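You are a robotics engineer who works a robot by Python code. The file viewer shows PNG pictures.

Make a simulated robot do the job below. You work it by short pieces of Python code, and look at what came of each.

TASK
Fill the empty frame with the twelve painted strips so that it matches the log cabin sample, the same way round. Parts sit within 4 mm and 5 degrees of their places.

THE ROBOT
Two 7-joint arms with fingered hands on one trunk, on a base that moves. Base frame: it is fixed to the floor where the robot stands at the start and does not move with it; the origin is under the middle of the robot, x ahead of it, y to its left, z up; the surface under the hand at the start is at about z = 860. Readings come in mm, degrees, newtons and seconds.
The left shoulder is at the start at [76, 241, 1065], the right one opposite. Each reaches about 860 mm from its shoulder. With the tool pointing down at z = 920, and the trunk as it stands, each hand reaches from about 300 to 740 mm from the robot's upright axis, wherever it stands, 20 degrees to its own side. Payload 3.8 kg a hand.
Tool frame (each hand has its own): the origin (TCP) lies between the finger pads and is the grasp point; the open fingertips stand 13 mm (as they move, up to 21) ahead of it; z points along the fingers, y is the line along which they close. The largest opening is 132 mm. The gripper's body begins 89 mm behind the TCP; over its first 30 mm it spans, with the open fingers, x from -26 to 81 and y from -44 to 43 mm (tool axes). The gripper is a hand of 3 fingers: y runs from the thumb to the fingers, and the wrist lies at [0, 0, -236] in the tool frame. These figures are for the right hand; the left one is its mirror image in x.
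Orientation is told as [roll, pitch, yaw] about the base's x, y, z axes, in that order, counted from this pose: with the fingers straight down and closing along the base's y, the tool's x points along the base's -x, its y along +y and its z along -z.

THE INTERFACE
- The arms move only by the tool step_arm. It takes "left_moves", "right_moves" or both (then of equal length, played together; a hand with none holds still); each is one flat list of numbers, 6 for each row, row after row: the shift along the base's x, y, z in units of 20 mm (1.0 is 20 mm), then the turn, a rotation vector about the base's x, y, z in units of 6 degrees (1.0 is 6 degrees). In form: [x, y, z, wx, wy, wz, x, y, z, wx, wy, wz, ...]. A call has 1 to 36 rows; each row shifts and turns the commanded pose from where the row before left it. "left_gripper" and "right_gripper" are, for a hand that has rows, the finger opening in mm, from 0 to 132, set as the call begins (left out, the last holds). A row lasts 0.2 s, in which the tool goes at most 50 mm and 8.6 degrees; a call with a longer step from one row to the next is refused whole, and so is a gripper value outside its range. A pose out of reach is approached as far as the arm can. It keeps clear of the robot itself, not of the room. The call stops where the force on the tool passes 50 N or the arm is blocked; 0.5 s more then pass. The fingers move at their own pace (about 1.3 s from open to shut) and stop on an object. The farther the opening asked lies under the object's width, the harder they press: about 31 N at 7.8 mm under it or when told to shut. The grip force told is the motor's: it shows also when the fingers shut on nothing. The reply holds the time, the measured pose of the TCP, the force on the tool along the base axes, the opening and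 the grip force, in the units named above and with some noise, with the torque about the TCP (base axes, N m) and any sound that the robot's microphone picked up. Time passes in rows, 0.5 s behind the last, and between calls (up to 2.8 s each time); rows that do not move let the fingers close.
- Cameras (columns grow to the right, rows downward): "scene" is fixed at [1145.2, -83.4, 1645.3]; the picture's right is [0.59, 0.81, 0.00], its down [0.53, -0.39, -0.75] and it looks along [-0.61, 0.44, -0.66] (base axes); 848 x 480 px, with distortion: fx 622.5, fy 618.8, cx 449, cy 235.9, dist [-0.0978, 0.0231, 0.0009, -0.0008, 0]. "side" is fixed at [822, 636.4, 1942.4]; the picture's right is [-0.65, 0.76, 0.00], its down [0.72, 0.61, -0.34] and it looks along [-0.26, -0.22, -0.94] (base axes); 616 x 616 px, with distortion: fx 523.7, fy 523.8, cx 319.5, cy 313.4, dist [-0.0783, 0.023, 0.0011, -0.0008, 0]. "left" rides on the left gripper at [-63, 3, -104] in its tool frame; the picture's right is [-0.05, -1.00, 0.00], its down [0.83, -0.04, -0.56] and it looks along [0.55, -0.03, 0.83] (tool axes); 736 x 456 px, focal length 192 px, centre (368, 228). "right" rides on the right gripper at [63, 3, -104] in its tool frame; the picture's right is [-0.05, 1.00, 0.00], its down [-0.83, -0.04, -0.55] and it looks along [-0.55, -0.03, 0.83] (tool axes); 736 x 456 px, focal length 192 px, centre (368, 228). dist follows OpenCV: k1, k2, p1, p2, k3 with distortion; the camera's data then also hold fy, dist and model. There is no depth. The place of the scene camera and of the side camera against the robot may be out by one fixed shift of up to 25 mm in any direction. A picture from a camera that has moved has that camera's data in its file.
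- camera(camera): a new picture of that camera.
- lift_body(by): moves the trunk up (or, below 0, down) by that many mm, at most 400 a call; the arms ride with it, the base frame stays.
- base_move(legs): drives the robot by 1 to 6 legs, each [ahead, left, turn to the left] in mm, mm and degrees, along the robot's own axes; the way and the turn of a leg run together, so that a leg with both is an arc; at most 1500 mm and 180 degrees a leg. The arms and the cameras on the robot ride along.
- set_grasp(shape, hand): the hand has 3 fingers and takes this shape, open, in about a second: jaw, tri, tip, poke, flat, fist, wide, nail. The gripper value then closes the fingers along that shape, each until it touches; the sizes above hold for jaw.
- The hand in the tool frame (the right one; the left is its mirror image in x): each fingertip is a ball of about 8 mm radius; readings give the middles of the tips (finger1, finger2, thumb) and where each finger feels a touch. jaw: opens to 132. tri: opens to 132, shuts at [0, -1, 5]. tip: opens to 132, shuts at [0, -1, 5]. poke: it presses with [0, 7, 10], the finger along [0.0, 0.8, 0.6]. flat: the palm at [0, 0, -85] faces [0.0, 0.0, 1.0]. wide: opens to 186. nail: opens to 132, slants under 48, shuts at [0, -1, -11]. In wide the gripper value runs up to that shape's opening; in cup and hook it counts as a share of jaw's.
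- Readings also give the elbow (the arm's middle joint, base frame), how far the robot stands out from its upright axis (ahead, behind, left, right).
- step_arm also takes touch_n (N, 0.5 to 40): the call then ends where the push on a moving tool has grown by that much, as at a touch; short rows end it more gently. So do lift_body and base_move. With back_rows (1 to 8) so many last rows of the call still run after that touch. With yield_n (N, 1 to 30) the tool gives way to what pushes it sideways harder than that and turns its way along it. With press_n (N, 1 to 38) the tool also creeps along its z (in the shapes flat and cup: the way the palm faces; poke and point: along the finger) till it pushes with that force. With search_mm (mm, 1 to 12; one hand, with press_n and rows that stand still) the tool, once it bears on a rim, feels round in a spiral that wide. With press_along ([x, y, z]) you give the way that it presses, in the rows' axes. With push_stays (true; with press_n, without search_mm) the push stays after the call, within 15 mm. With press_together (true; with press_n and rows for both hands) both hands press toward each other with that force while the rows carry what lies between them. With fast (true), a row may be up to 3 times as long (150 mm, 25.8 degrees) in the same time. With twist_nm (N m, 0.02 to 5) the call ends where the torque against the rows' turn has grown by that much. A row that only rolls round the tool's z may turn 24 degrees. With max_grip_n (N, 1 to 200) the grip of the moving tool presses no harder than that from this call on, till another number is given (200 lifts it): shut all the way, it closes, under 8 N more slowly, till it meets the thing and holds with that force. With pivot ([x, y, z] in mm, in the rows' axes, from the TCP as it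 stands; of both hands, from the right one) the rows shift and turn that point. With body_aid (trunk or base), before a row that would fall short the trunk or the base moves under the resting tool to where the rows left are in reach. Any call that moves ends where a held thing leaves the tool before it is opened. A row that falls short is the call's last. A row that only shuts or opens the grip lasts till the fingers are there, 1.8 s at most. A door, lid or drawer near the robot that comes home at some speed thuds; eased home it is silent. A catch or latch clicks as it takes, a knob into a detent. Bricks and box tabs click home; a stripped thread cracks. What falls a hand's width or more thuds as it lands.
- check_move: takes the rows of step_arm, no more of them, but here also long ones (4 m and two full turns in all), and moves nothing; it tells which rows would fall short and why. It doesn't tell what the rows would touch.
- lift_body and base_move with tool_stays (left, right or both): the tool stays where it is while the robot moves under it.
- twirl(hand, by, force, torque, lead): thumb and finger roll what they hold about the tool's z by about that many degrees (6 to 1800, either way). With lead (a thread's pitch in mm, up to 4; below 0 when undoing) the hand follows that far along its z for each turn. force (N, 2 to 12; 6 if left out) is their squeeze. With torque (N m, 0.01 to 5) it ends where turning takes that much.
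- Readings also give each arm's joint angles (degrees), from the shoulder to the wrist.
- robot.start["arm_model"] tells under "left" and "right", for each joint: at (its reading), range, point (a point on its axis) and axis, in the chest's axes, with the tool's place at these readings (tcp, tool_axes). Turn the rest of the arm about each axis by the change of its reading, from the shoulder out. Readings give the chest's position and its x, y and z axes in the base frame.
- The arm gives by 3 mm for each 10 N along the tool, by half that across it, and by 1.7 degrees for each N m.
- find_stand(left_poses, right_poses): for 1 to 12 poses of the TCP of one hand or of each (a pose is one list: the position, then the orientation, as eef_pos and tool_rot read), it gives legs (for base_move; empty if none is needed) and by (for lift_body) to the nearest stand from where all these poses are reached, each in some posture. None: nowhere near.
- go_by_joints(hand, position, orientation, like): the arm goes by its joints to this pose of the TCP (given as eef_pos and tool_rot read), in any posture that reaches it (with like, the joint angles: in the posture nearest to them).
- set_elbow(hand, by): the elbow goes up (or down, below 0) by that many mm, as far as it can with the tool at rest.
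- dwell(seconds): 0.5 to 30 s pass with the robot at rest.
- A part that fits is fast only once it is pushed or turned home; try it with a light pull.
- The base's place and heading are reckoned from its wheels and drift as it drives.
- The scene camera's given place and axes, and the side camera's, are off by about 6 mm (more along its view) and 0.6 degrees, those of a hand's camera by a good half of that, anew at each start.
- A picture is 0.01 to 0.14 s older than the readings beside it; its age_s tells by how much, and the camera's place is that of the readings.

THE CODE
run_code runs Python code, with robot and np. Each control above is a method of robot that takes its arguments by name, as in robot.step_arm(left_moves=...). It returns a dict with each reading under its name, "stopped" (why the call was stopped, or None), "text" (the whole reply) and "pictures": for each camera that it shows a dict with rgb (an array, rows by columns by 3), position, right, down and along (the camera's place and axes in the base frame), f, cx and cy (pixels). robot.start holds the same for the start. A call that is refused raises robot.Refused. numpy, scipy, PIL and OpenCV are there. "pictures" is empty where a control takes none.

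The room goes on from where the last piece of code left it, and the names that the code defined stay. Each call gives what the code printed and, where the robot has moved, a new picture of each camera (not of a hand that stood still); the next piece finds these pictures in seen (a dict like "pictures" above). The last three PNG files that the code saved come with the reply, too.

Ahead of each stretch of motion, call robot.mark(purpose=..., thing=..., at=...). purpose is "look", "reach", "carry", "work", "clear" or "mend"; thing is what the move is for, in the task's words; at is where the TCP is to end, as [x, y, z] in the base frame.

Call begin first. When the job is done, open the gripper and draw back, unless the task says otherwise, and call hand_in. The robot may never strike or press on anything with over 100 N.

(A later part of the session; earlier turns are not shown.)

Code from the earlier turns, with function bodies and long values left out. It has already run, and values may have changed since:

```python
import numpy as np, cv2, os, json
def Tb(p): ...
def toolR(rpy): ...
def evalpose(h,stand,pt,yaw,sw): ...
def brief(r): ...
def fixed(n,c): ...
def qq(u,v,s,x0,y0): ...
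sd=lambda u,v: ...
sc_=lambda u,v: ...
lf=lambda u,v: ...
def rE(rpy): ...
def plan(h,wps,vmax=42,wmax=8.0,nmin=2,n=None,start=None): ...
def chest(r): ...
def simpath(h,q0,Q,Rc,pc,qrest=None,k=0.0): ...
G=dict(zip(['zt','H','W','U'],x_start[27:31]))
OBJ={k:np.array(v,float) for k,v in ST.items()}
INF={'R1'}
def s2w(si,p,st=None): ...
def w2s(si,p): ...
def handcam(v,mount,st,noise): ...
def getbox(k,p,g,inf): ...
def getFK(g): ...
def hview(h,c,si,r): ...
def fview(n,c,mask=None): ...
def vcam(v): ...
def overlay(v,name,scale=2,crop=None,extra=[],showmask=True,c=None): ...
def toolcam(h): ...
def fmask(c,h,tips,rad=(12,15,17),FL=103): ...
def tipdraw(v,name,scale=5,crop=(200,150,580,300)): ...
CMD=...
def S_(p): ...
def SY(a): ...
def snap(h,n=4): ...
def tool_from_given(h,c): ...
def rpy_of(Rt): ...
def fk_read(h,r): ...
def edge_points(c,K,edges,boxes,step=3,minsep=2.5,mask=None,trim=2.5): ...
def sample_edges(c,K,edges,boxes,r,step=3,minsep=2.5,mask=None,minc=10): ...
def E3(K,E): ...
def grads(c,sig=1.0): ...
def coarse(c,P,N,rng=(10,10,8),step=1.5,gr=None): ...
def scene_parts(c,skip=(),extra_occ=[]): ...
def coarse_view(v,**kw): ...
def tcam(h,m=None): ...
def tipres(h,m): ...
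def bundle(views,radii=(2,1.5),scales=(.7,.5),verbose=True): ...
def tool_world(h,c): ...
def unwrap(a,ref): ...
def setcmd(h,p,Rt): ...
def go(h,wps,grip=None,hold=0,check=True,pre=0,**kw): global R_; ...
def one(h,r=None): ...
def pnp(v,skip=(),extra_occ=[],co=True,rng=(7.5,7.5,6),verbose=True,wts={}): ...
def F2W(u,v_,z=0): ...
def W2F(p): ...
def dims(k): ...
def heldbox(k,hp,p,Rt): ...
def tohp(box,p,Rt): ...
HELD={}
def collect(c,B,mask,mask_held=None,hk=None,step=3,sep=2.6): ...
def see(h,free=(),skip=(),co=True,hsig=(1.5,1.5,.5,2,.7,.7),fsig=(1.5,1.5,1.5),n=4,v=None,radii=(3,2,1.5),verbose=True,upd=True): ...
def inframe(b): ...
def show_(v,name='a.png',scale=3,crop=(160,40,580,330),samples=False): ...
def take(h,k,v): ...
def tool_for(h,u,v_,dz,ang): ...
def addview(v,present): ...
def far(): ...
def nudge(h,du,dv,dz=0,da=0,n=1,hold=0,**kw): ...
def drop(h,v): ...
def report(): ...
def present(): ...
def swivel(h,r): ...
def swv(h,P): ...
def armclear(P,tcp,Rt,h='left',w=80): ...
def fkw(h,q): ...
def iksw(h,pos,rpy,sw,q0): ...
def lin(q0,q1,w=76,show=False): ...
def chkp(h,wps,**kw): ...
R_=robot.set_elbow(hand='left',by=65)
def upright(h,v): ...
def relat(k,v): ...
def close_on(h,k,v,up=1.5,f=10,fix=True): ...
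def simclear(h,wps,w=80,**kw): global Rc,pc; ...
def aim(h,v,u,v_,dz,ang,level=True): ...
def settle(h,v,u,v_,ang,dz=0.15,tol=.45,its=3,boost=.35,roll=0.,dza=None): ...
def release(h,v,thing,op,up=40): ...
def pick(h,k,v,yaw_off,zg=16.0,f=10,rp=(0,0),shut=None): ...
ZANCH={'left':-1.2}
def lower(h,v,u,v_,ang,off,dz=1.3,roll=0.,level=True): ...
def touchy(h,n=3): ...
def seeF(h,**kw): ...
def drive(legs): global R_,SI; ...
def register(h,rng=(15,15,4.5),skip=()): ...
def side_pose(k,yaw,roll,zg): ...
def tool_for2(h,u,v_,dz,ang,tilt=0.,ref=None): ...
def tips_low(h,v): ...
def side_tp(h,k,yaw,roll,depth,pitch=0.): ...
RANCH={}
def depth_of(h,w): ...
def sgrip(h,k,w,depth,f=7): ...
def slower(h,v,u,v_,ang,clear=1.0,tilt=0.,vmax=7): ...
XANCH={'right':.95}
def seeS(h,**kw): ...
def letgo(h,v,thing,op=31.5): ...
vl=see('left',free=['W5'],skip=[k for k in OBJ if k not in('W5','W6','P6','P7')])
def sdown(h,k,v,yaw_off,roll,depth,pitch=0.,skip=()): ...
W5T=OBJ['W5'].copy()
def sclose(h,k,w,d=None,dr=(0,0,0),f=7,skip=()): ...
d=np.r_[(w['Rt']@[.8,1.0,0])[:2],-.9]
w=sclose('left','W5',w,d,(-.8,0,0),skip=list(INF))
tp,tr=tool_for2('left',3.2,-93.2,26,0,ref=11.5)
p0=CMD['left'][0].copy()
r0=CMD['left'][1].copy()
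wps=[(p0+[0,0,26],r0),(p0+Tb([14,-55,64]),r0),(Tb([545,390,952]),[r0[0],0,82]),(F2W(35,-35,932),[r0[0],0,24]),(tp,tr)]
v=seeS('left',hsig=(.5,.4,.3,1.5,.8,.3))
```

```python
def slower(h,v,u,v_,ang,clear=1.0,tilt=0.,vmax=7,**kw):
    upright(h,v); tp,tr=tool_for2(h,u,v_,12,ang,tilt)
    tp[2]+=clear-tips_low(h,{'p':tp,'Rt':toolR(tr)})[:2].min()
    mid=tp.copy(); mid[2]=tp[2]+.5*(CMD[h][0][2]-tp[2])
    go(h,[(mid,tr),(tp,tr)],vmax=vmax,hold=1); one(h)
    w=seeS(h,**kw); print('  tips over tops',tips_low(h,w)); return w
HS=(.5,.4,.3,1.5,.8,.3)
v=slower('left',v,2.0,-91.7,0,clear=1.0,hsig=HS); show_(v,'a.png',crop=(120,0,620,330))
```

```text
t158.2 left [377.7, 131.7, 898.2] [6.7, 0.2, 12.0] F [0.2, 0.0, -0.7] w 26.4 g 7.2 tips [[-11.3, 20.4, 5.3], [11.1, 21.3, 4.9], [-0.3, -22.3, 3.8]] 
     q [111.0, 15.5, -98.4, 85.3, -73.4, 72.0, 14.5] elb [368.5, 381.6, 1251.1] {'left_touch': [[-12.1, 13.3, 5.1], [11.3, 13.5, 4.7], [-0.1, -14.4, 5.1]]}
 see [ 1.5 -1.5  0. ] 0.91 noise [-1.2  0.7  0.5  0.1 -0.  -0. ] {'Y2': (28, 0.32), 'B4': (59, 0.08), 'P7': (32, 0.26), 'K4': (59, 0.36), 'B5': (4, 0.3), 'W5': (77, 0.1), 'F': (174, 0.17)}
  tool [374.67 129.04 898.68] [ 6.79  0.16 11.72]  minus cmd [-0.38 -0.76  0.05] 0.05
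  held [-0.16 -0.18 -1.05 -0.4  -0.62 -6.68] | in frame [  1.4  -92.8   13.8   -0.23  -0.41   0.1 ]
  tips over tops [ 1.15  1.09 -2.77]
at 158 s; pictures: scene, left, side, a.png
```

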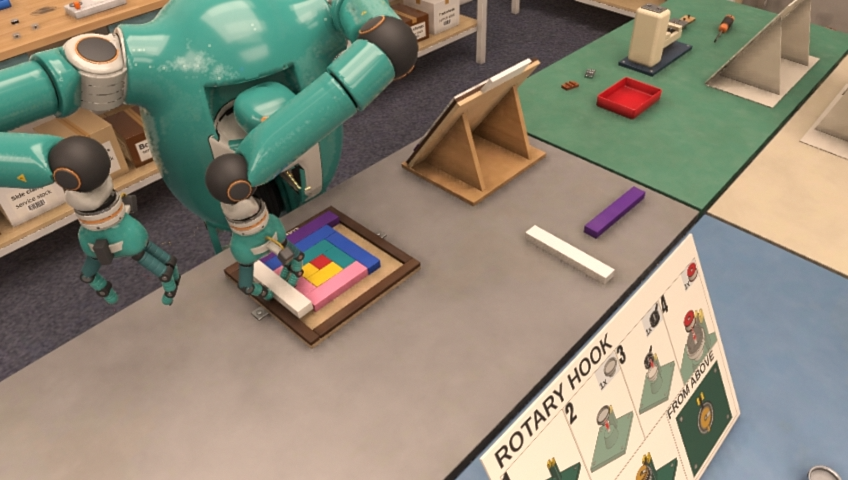

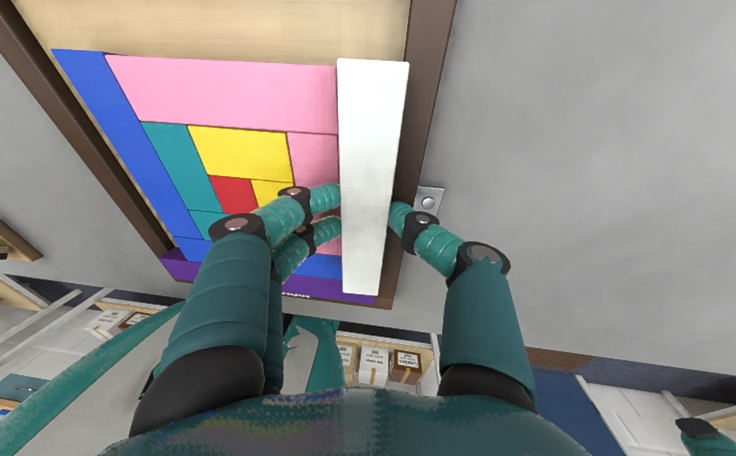

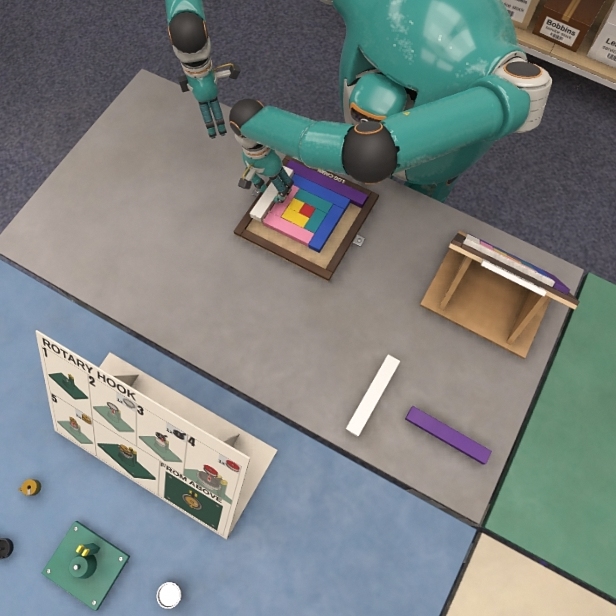

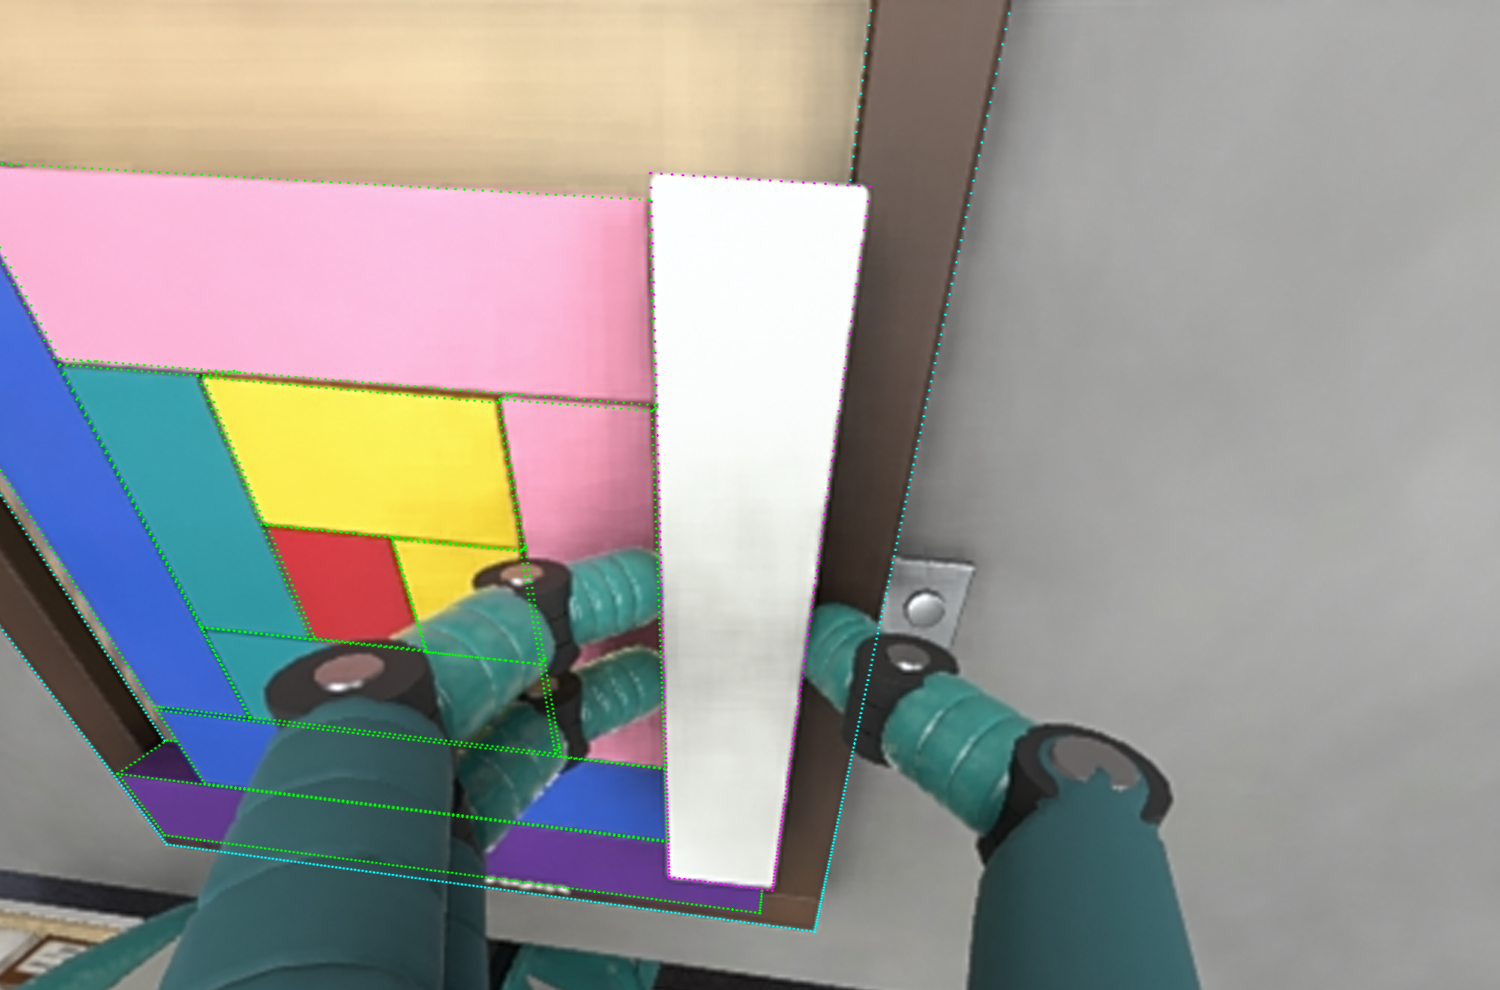

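```python
upright('left',v); nudge('left',-1.4,4.0,0,da=.2,n=2,hold=1); one('left')
v=seeS('left',hsig=HS); print(tips_low('left',v)); show_(v,'a.png',crop=(120,0,620,330))
```

```text
t158.9 left [375.6, 135.0, 898.0] [6.7, 0.1, 12.0] F [0.0, -1.9, 0.7] w 26.4 g 7.4 tips [[-11.3, 20.4, 5.3], [11.1, 21.3, 4.9], [-0.3, -22.3, 3.8]] 
     q [111.1, 16.2, -98.5, 86.6, -73.7, 71.6, 15.1] elb [372.2, 382.9, 1253.3] {'left_touch': [[-11.9, 13.6, 5.5], [11.9, 14.0, 4.0], [0.2, -16.1, 5.4]]}
 see [ 0.  -1.5  1.5] 0.89 noise [-0.9 -1.   1.7 -0.   0.  -0.1] {'Y2': (28, 0.55), 'B4': (59, 0.59), 'P7': (33, 0.21), 'K4': (59, 0.25), 'B5': (4, 1.38), 'W5': (72, 0.12), 'F': (167, 0.14)}
  tool [373.24 132.59 898.35] [ 6.78  0.16 11.78]  minus cmd [ 0.74 -0.1  -0.33] -0.14
  held [-0.13 -0.45 -1.17 -0.26 -0.87 -6.66] | in frame [  0.67 -89.32  13.55  -0.06  -0.67   0.12]
[ 0.82  0.76 -3.09]
at 159 s; pictures: scene, left, side, a.png
```

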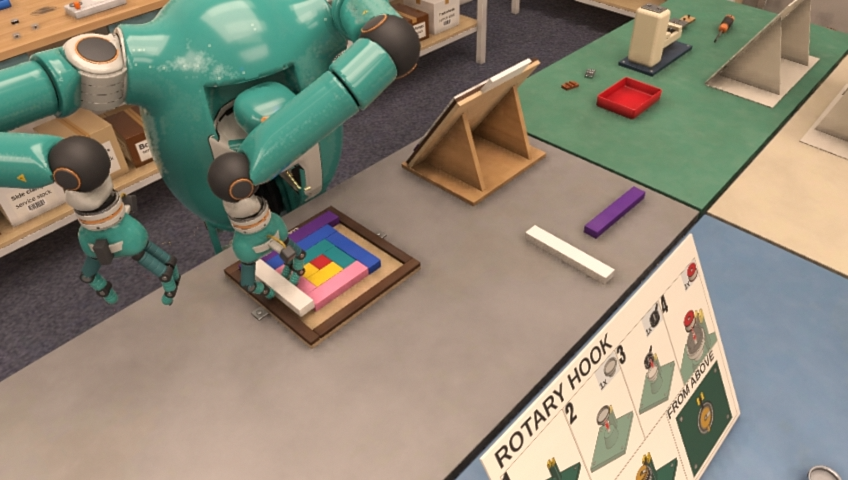

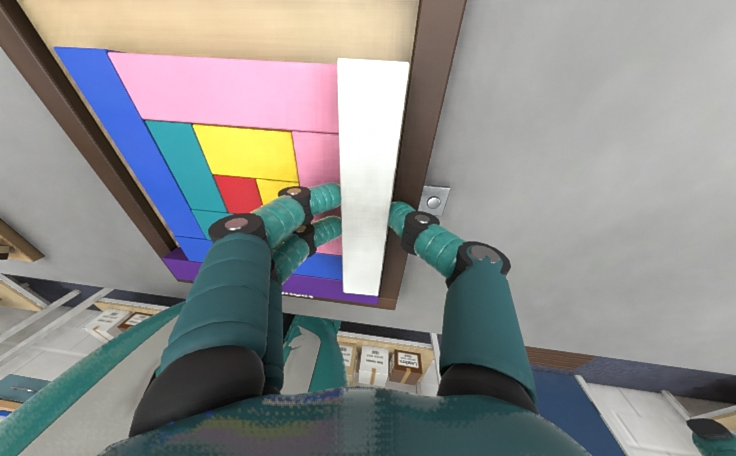

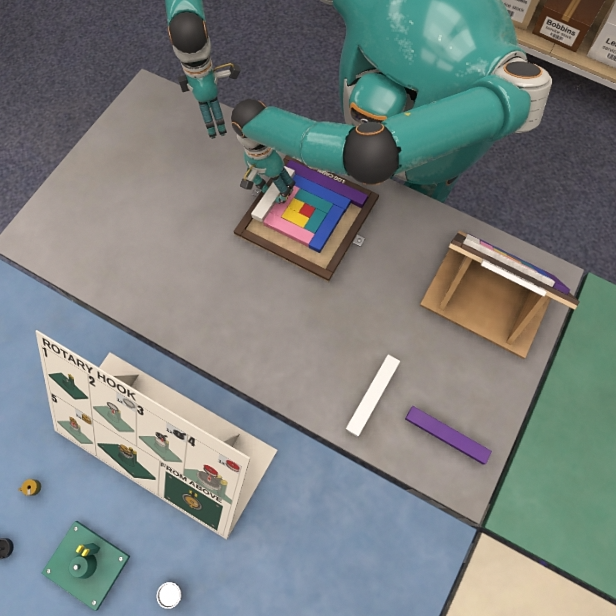

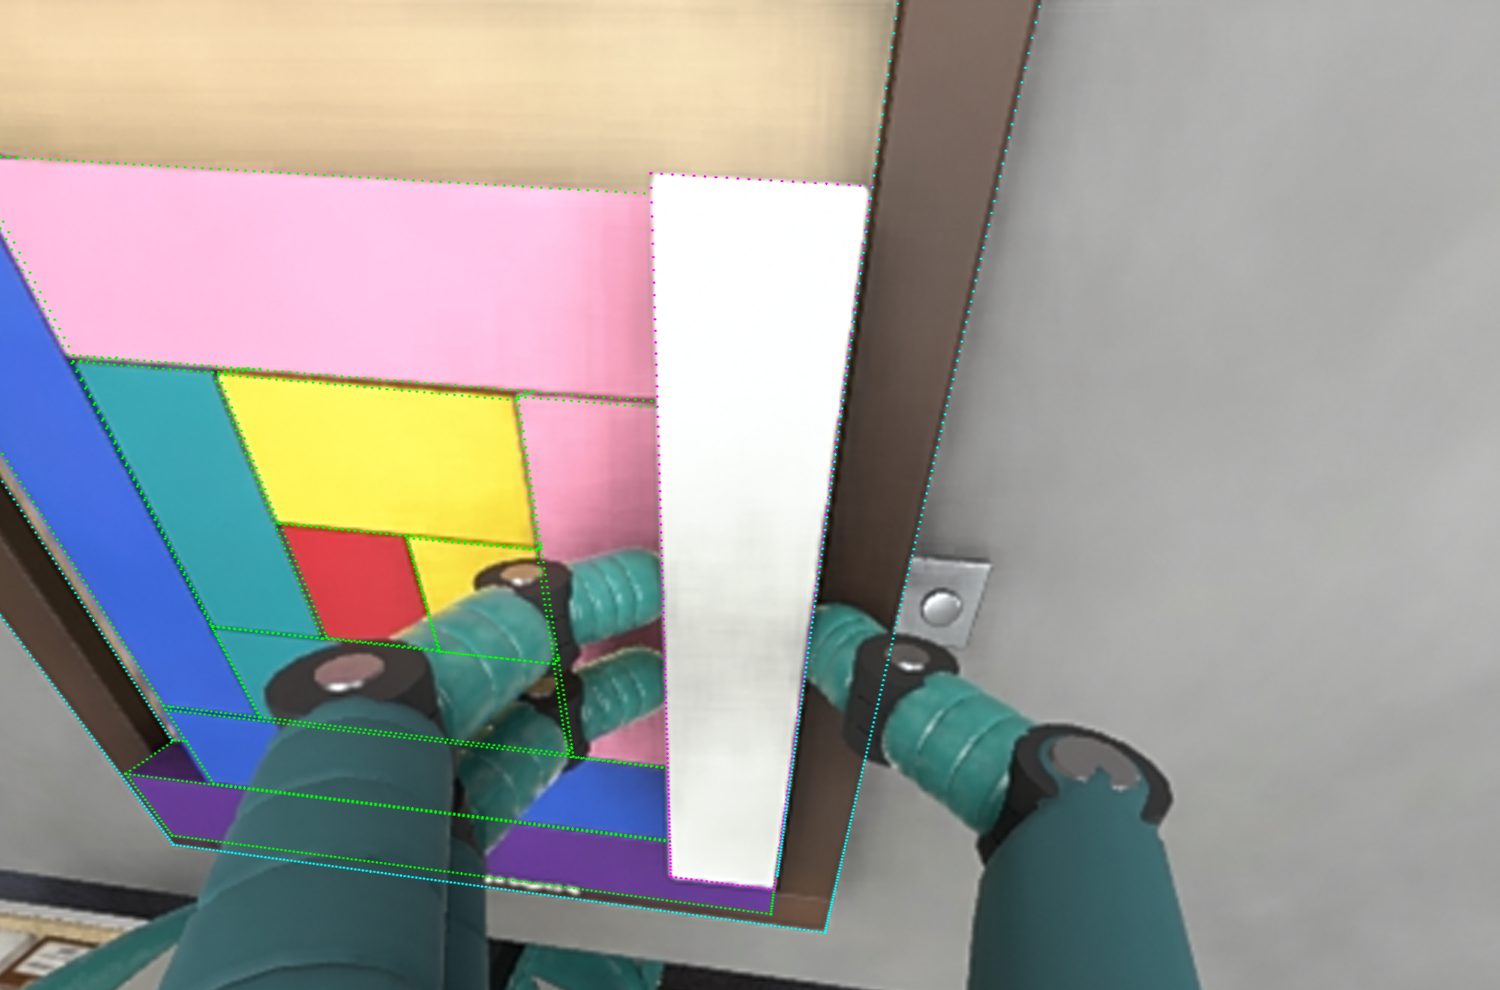

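```python
w=letgo('left',v,'short white strip',op=32)
w=see('left',v=w,skip=far(),free=['W5','B4','K4']); report(); show_(w,'a.png',crop=(20,0,520,330))
```

```text
t160.0 left [375.3, 135.3, 897.9] [6.7, 0.2, 12.0] F [-1.0, 0.2, 0.5] w 30.8 g 0.0 tips [[-11.8, 23.1, 5.2], [12.0, 22.6, 4.6], [0.5, -25.5, 5.5]] 
     q [111.1, 16.2, -98.5, 86.6, -73.6, 71.7, 15.1] elb [372.1, 384.8, 1249.3] {}
 see [ 0.  -1.5  1.5] 0.86 noise [-0.9 -0.9  1.7 -0.  -0.  -0.1] {'Y2': (28, 0.53), 'W5': (7, 0.2), 'B4': (59, 0.52), 'P7': (33, 0.33), 'K4': (60, 0.29), 'B5': (3, 1.37), 'F': (166, 0.13)}
  tool [372.95 132.91 898.21] [ 6.87  0.19 11.75]  minus cmd [-0.29  0.32 -0.14] -0.03
   Y1 off u,v [-0.4   0.47] deg 0.27
   Y2 off u,v [-0.77  0.17] deg -0.24
   T2 off u,v [-0.47  0.38] deg 0.06
   T3 off u,v [0.53 0.6 ] deg -0.01
   K3 off u,v [-0.2   0.17] deg 0.25
   K4 off u,v [-0.13 -0.31] deg 0.11
   B4 off u,v [ 0.44 -0.01] deg 0.08
   B5 off u,v [ 0.17 -0.07] deg 0.26
   W5 off u,v [3.16 0.1 ] deg 0.21
   P7 off u,v [ 0.49 -0.  ] deg 0.24
   R1 off u,v [-0.   -0.12] deg 0.1
 see [ 0.  -1.5  1.5] 0.85 noise [-1.2 -0.4  1.6  0.1  0.  -0. ] {'Y2': (10, 0.24), 'W5': (7, 0.24), 'B4': (75, 0.19), 'P7': (33, 0.61), 'K4': (48, 0.08), 'B5': (3, 1.49), 'F': (166, 0.17)}
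  tool [372.62 133.   898.49] [ 6.79  0.11 11.73]  minus cmd [-0.61  0.41  0.14] -0.06
   Y1 off u,v [-0.4   0.47] deg 0.27
   Y2 off u,v [-0.77  0.17] deg -0.24
   T2 off u,v [-0.47  0.38] deg 0.06
   T3 off u,v [0.53 0.6 ] deg -0.01
   K3 off u,v [-0.2   0.17] deg 0.25
   K4 off u,v [-0.5  -0.32] deg 0.28
   B4 off u,v [0.36 0.77] deg 0.25
   B5 off u,v [ 0.17 -0.07] deg 0.26
   W5 off u,v [ 2.92 -0.02] deg 0.43
   P7 off u,v [ 0.49 -0.  ] deg 0.24
   R1 off u,v [-0.   -0.12] deg 0.1
at 160 s; pictures: scene, left, side, a.png
```

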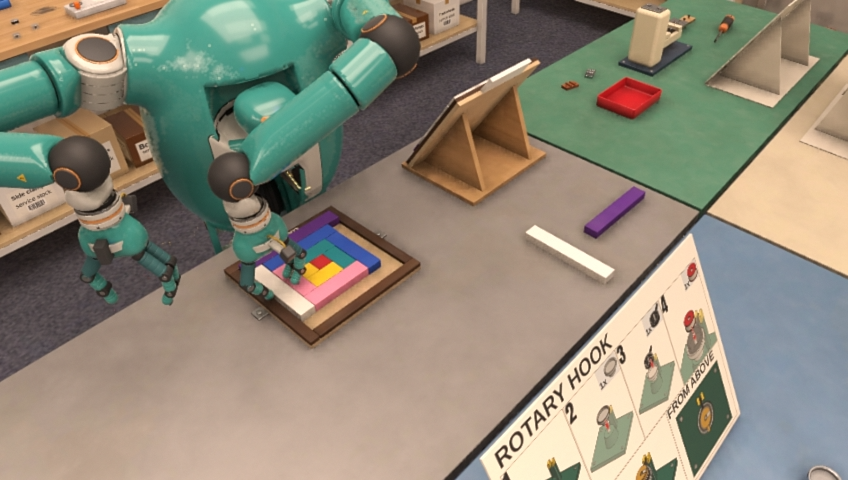

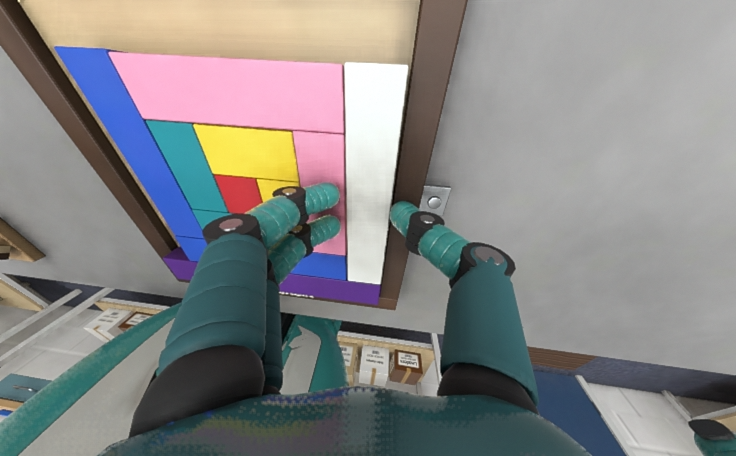

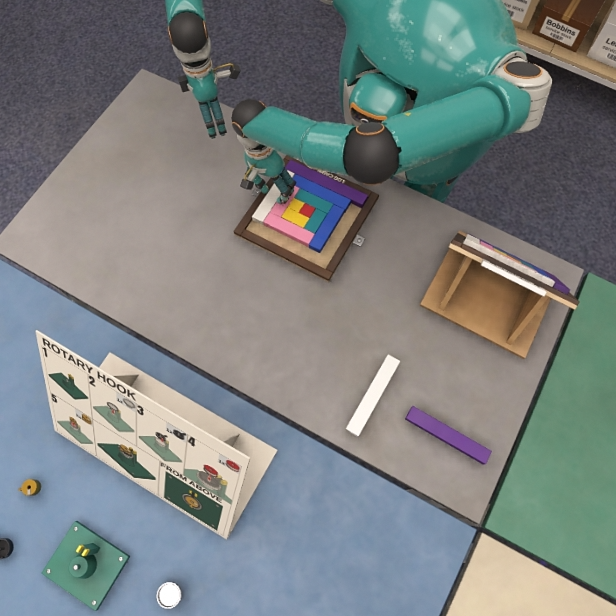

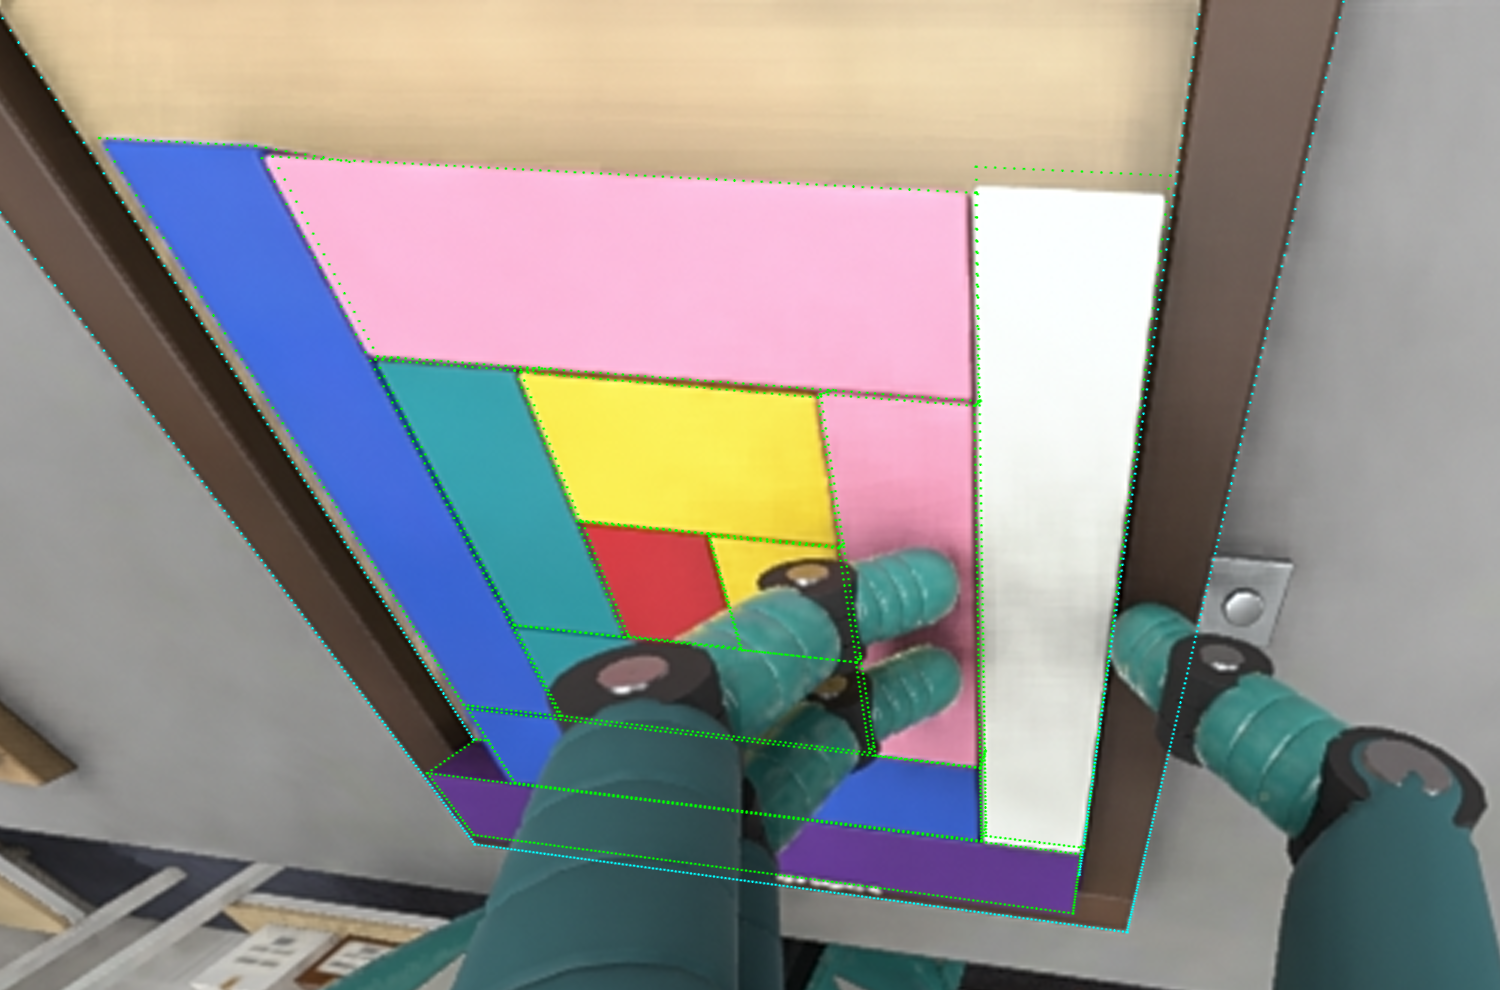

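```python
OBJ['W5']=np.r_[F2W(.1,-89.9)[:2],G['fa']+.1]; OBJ['K4'][:2]=F2W(59.6,-14.0)[:2]; OBJ['K3'][:2]=F2W(-.2,-59.2)[:2]
w=see('left',v=w,skip=far(),free=['W5','B4','K4'],radii=(1.5,1.2)); report(); show_(w,'a.png',crop=(20,0,520,330))
upright('left',w)
def side_tp_thumb(h,k,yaw,roll,depth):
    Rt=toolR([roll,0,yaw]); mid=Rt@[0,0,4.5]; f=Rt@[0,-21,3.9]
    return np.r_[OBJ[k][:2]-mid[:2],G['zt']+G['H']-depth-f[2]],np.array([roll,0,yaw])
def centres(h,w):
    t=np.array([[12,21,5.],[-12,21,5.],[0,-21,3.9]]); return (G['zt']+G['H']-(w['p']+t@w['Rt'].T)[:,2]).round(2)
tp,tr=side_tp_thumb('left','P6',OBJ['P6'][2],-1,2.5); print(tp,tr)
p0=CMD['left'][0].copy(); r0=CMD['left'][1].copy()
wl=[(p0+[0,0,28],r0),(F2W(60,10,950),[5,0,28]),(Tb([655,470,965]),[1,0,75]),(tp+Tb([0,-25,55]),tr),(tp+[0,0,34],tr)]
print(chkp('left',wl+[(tp,tr)])); simclear('left',wl); simclear('left',wl+[(tp,tr)])
```

```text
see [ 1.5 -1.5  1.5] 0.84 noise [-1.  -0.5  1.8  0.   0.  -0.1] {'Y2': (9, 0.25), 'W5': (21, 0.08), 'B4': (59, 0.2), 'P7': (33, 0.54), 'K4': (50, 0.09), 'K3': (14, 0.39), 'F': (167, 0.19)}
  tool [372.6  132.91 898.34] [ 6.85  0.13 11.73]  minus cmd [-0.64  0.32 -0.01] -0.05
   Y1 off u,v [-0.4   0.47] deg 0.27
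   Y2 off u,v [-0.77  0.17] deg -0.24
   T2 off u,v [-0.47  0.38] deg 0.06
   T3 off u,v [0.53 0.6 ] deg -0.01
   K3 off u,v [-0.2   0.67] deg 0.25
   K4 off u,v [-0.57  0.96] deg 0.29
   B4 off u,v [0.36 0.71] deg 0.22
   B5 off u,v [ 0.17 -0.07] deg 0.26
   W5 off u,v [0.69 0.3 ] deg 0.42
   P7 off u,v [ 0.49 -0.  ] deg 0.24
   R1 off u,v [-0.   -0.12] deg 0.1
[554.96601732 765.85012384 878.35189858] [-1.          0.         99.34966617]
every row is in reach
 sim: min clear [ 86  75 166 153 189] end q [  92.   81. -110.   62.  -62.   67.    7.] sw 35.2 err 0.0
 sim: min clear [ 69  57 166 153 188] end q [  88.   79. -110.   60.  -60.   63.    6.] sw 37.9 err 0.0
at 160 s; pictures: scene, side, a.png
```

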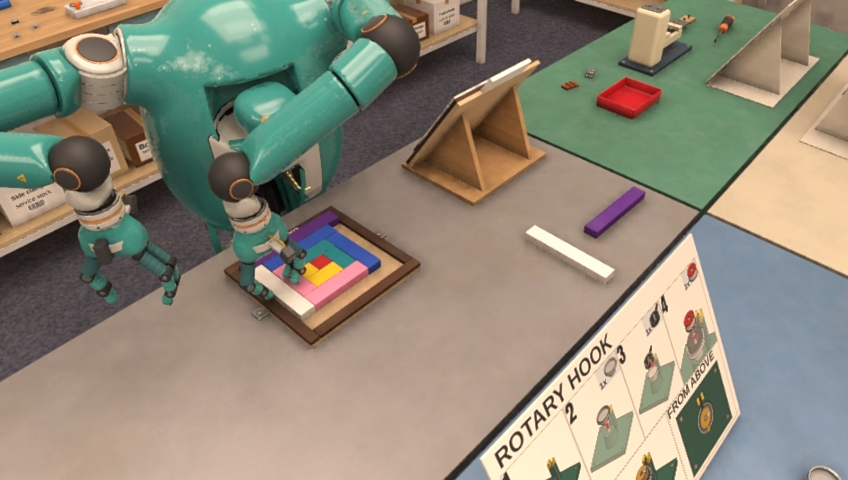

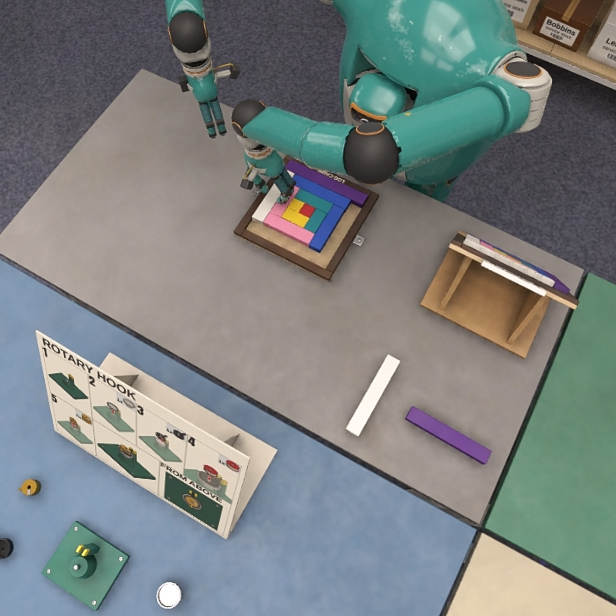

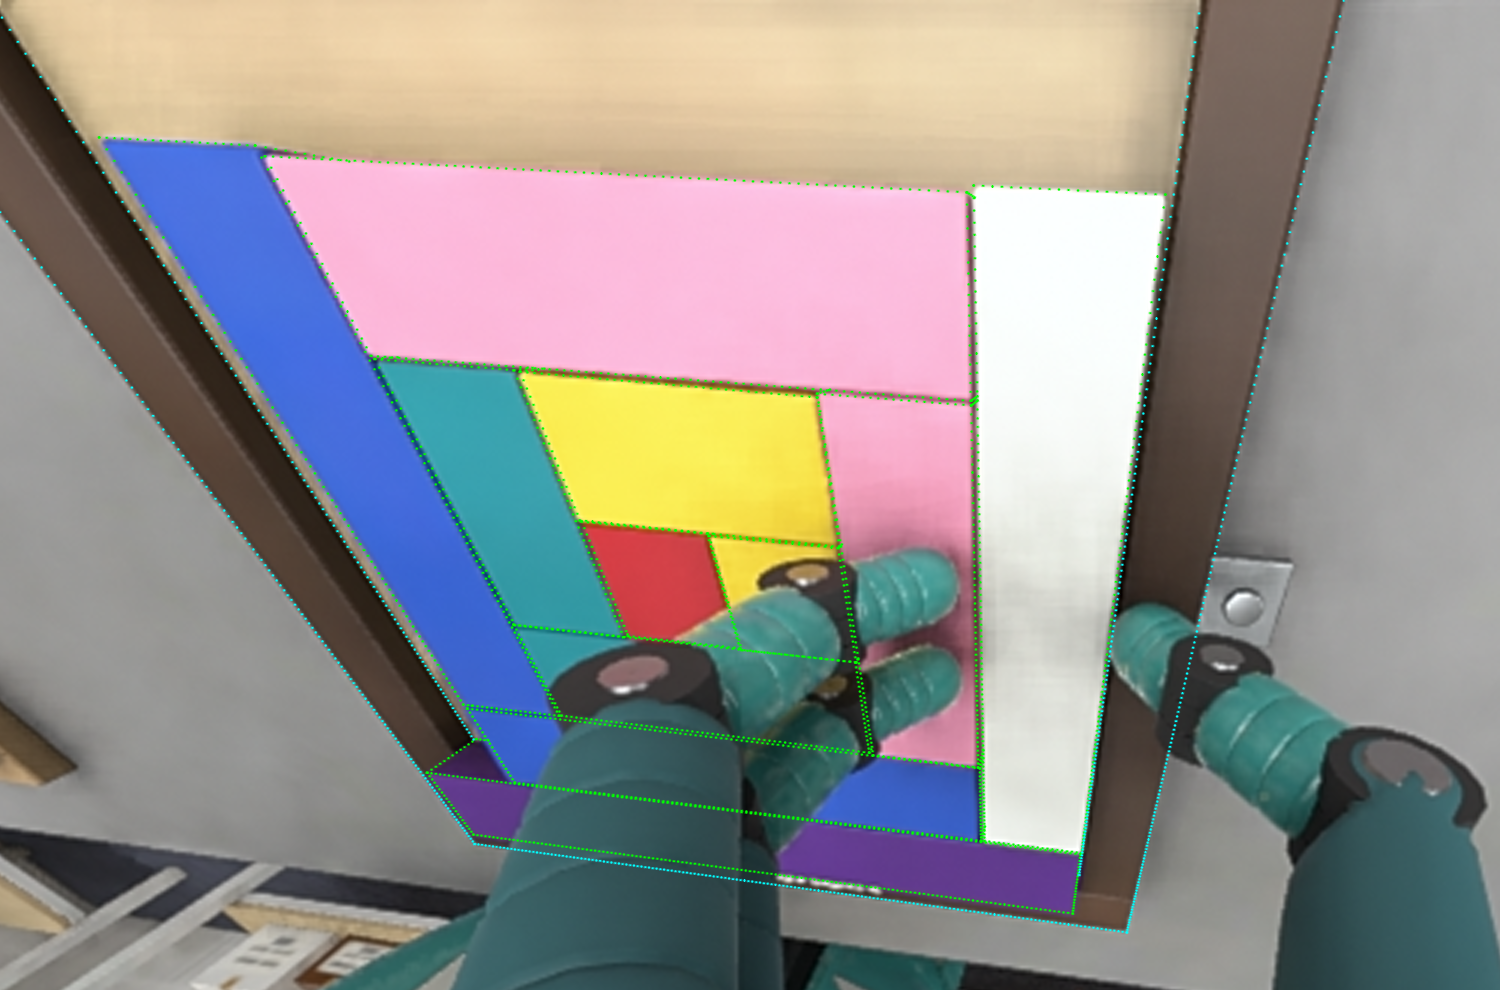

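```python
robot.mark(purpose='reach',thing='remaining purple strip',at=[round(a) for a in S_(tp)])
go('left',wl,grip=45,vmax=42); one('left'); print('swivel',swivel('left',R_))
vl=see('left',free=['P6'],skip=list(INF)); print(OBJ['P6'],relat('P6',vl)); show_(vl,'a.png',scale=2,crop=None)
upright('left',vl); tp,tr=side_tp_thumb('left','P6',OBJ['P6'][2],-1,2.5); simclear('left',[(tp,tr)])
```

```text
t164.3 left [555.6, 769.1, 912.6] [-1.2, 0.0, 99.9] F [-0.7, -0.6, 0.7] w 45.6 g 0.1 tips [[-11.8, 30.3, 5.7], [11.7, 30.5, 5.0], [-0.1, -30.3, 4.1]] 
     q [93.7, 81.7, -111.4, 62.8, -61.2, 66.3, 7.6] elb [272.4, 729.7, 1246.6] {}
swivel 35.7
 see [0. 0. 0.] 0.78 noise [0.2 0.2 0.8 0.1 0.  0. ] {'P6': (114, 0.26), 'W6': (122, 0.17)}
  tool [557.29 763.1  912.38] [-1.27 -0.05 99.55]  minus cmd [ 2.32 -2.75  0.02] 0.2
[554.85500164 766.18240636  99.42578661] [-3.41  2.66 35.01 -0.13  0.06  1.27]
 sim: min clear [ 71  59 196 221 238] end q [  90.   80. -112.   62.  -60.   63.    6.] sw 38.5 err 0.0
at 164 s; pictures: scene, left, side, a.png
```

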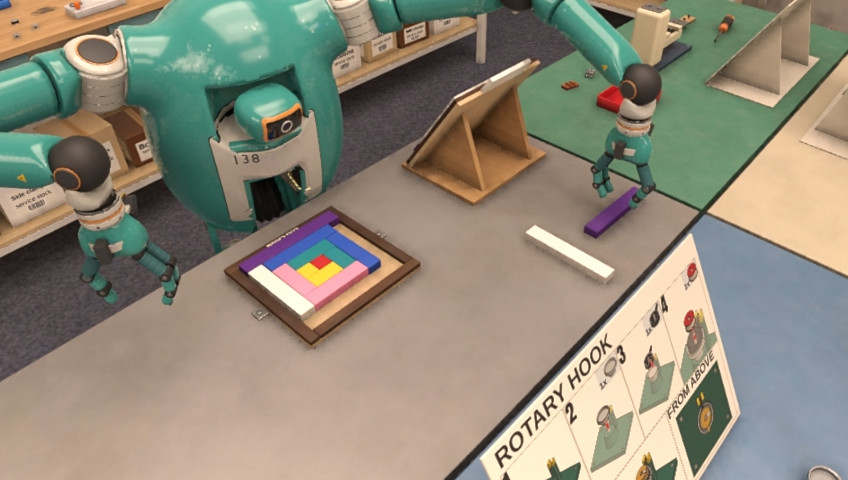

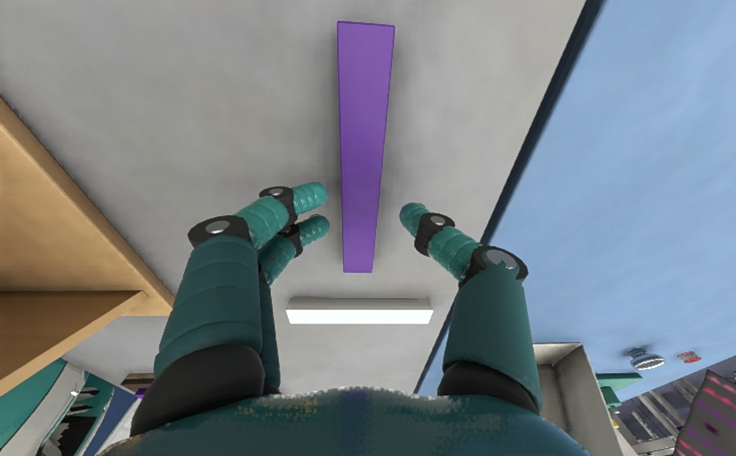

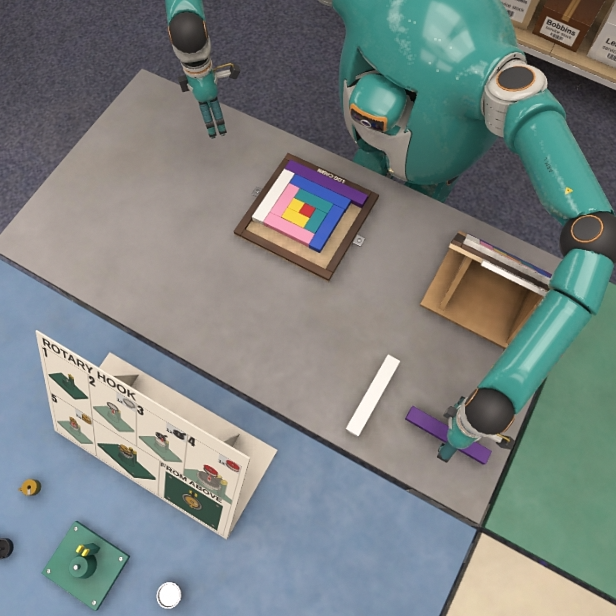

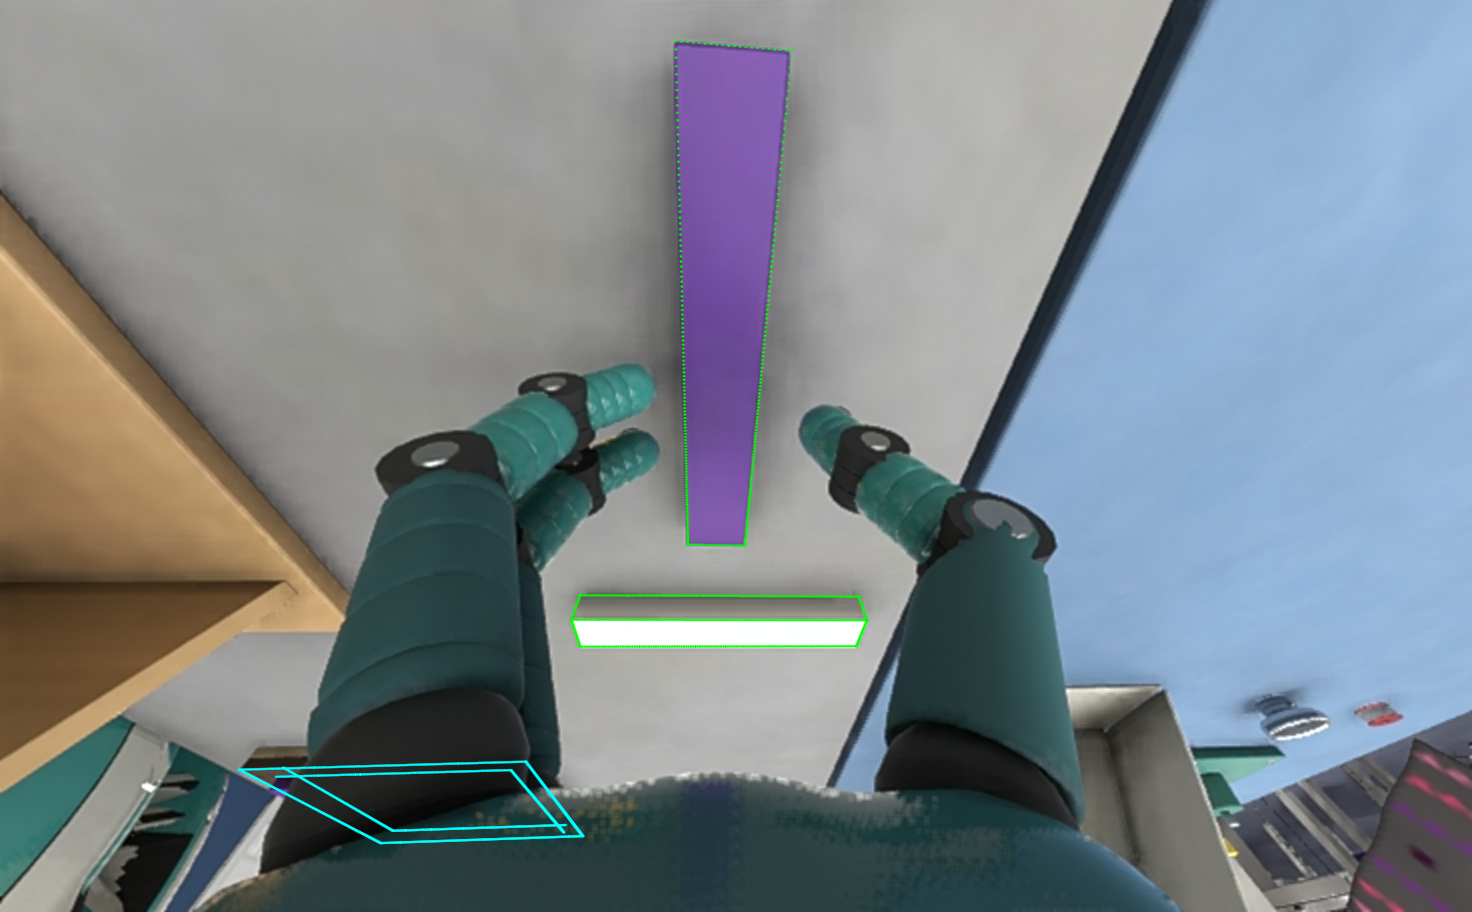

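```python
tp=tp-toolR(tr)@[3,0,0]
go('left',[(tp+[0,0,14],tr),(tp,tr)],vmax=13); one('left')
w=see('left',free=['P6'],skip=list(INF)); print(relat('P6',w),centres('left',w))
dz=centres('left',w)[2]-2.5
w=sclose('left','P6',w,np.array([0,0,dz]) if abs(dz)>1.0 else None,skip=list(INF)); print(centres('left',w)); show_(w,'a.png',crop=(160,0,580,330))
```

```text
t165.7 left [552.1, 777.2, 878.1] [-1.2, 0.0, 99.9] F [0.6, 0.5, 0.9] w 45.6 g 0.0 tips [[-11.8, 30.3, 5.7], [11.7, 30.5, 5.0], [-0.1, -30.3, 4.1]] 
     q [89.0, 80.1, -110.9, 60.9, -60.0, 62.7, 5.9] elb [275.4, 728.6, 1232.1] {}
 see [ 0.  -1.5 -1.5] 0.82 noise [ 0.3 -0.4 -1.4  0.1 -0.  -0. ] {'P6': (123, 0.23), 'W6': (76, 0.05)}
  tool [554.18 770.45 879.06] [-1.27 -0.08 99.6 ]  minus cmd [-0.11  1.32  0.7 ] 0.17
[ 3.94  0.19  1.73 -0.1   0.08  1.27] [3.74 3.71 1.7 ]
t166.9 left [551.9, 777.4, 878.6] [-0.9, 0.0, 99.9] F [0.4, -0.3, -1.1] w 26.4 g 6.6 tips [[-12.4, 20.4, 4.8], [11.5, 21.2, 5.1], [0.1, -21.1, 4.5]] 
     q [88.9, 79.8, -110.8, 60.3, -59.8, 63.4, 5.6] elb [276.0, 731.9, 1232.5] {'left_touch': [[-12.1, 15.4, 4.7], [12.4, 14.6, 5.4], [0.0, -15.0, 4.0]]}
 see [ 0.   0.  -1.5] 0.77 noise [ 0.3  0.3  0.3  0.1 -0.  -0. ] {'P6': (122, 0.17), 'W6': (71, 0.14)}
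  tool [553.52 770.51 879.61] [-0.79 -0.08 99.56]  minus cmd [-0.66  0.07  0.55] -0.04
held [ 4.02 -0.29  2.29 -0.21  0.08  0.79] depth of tips [4.33 4.3  2.52] touch y 0.0
[3.02 2.98 1.32]
at 167 s; pictures: scene, left, side, a.png
```

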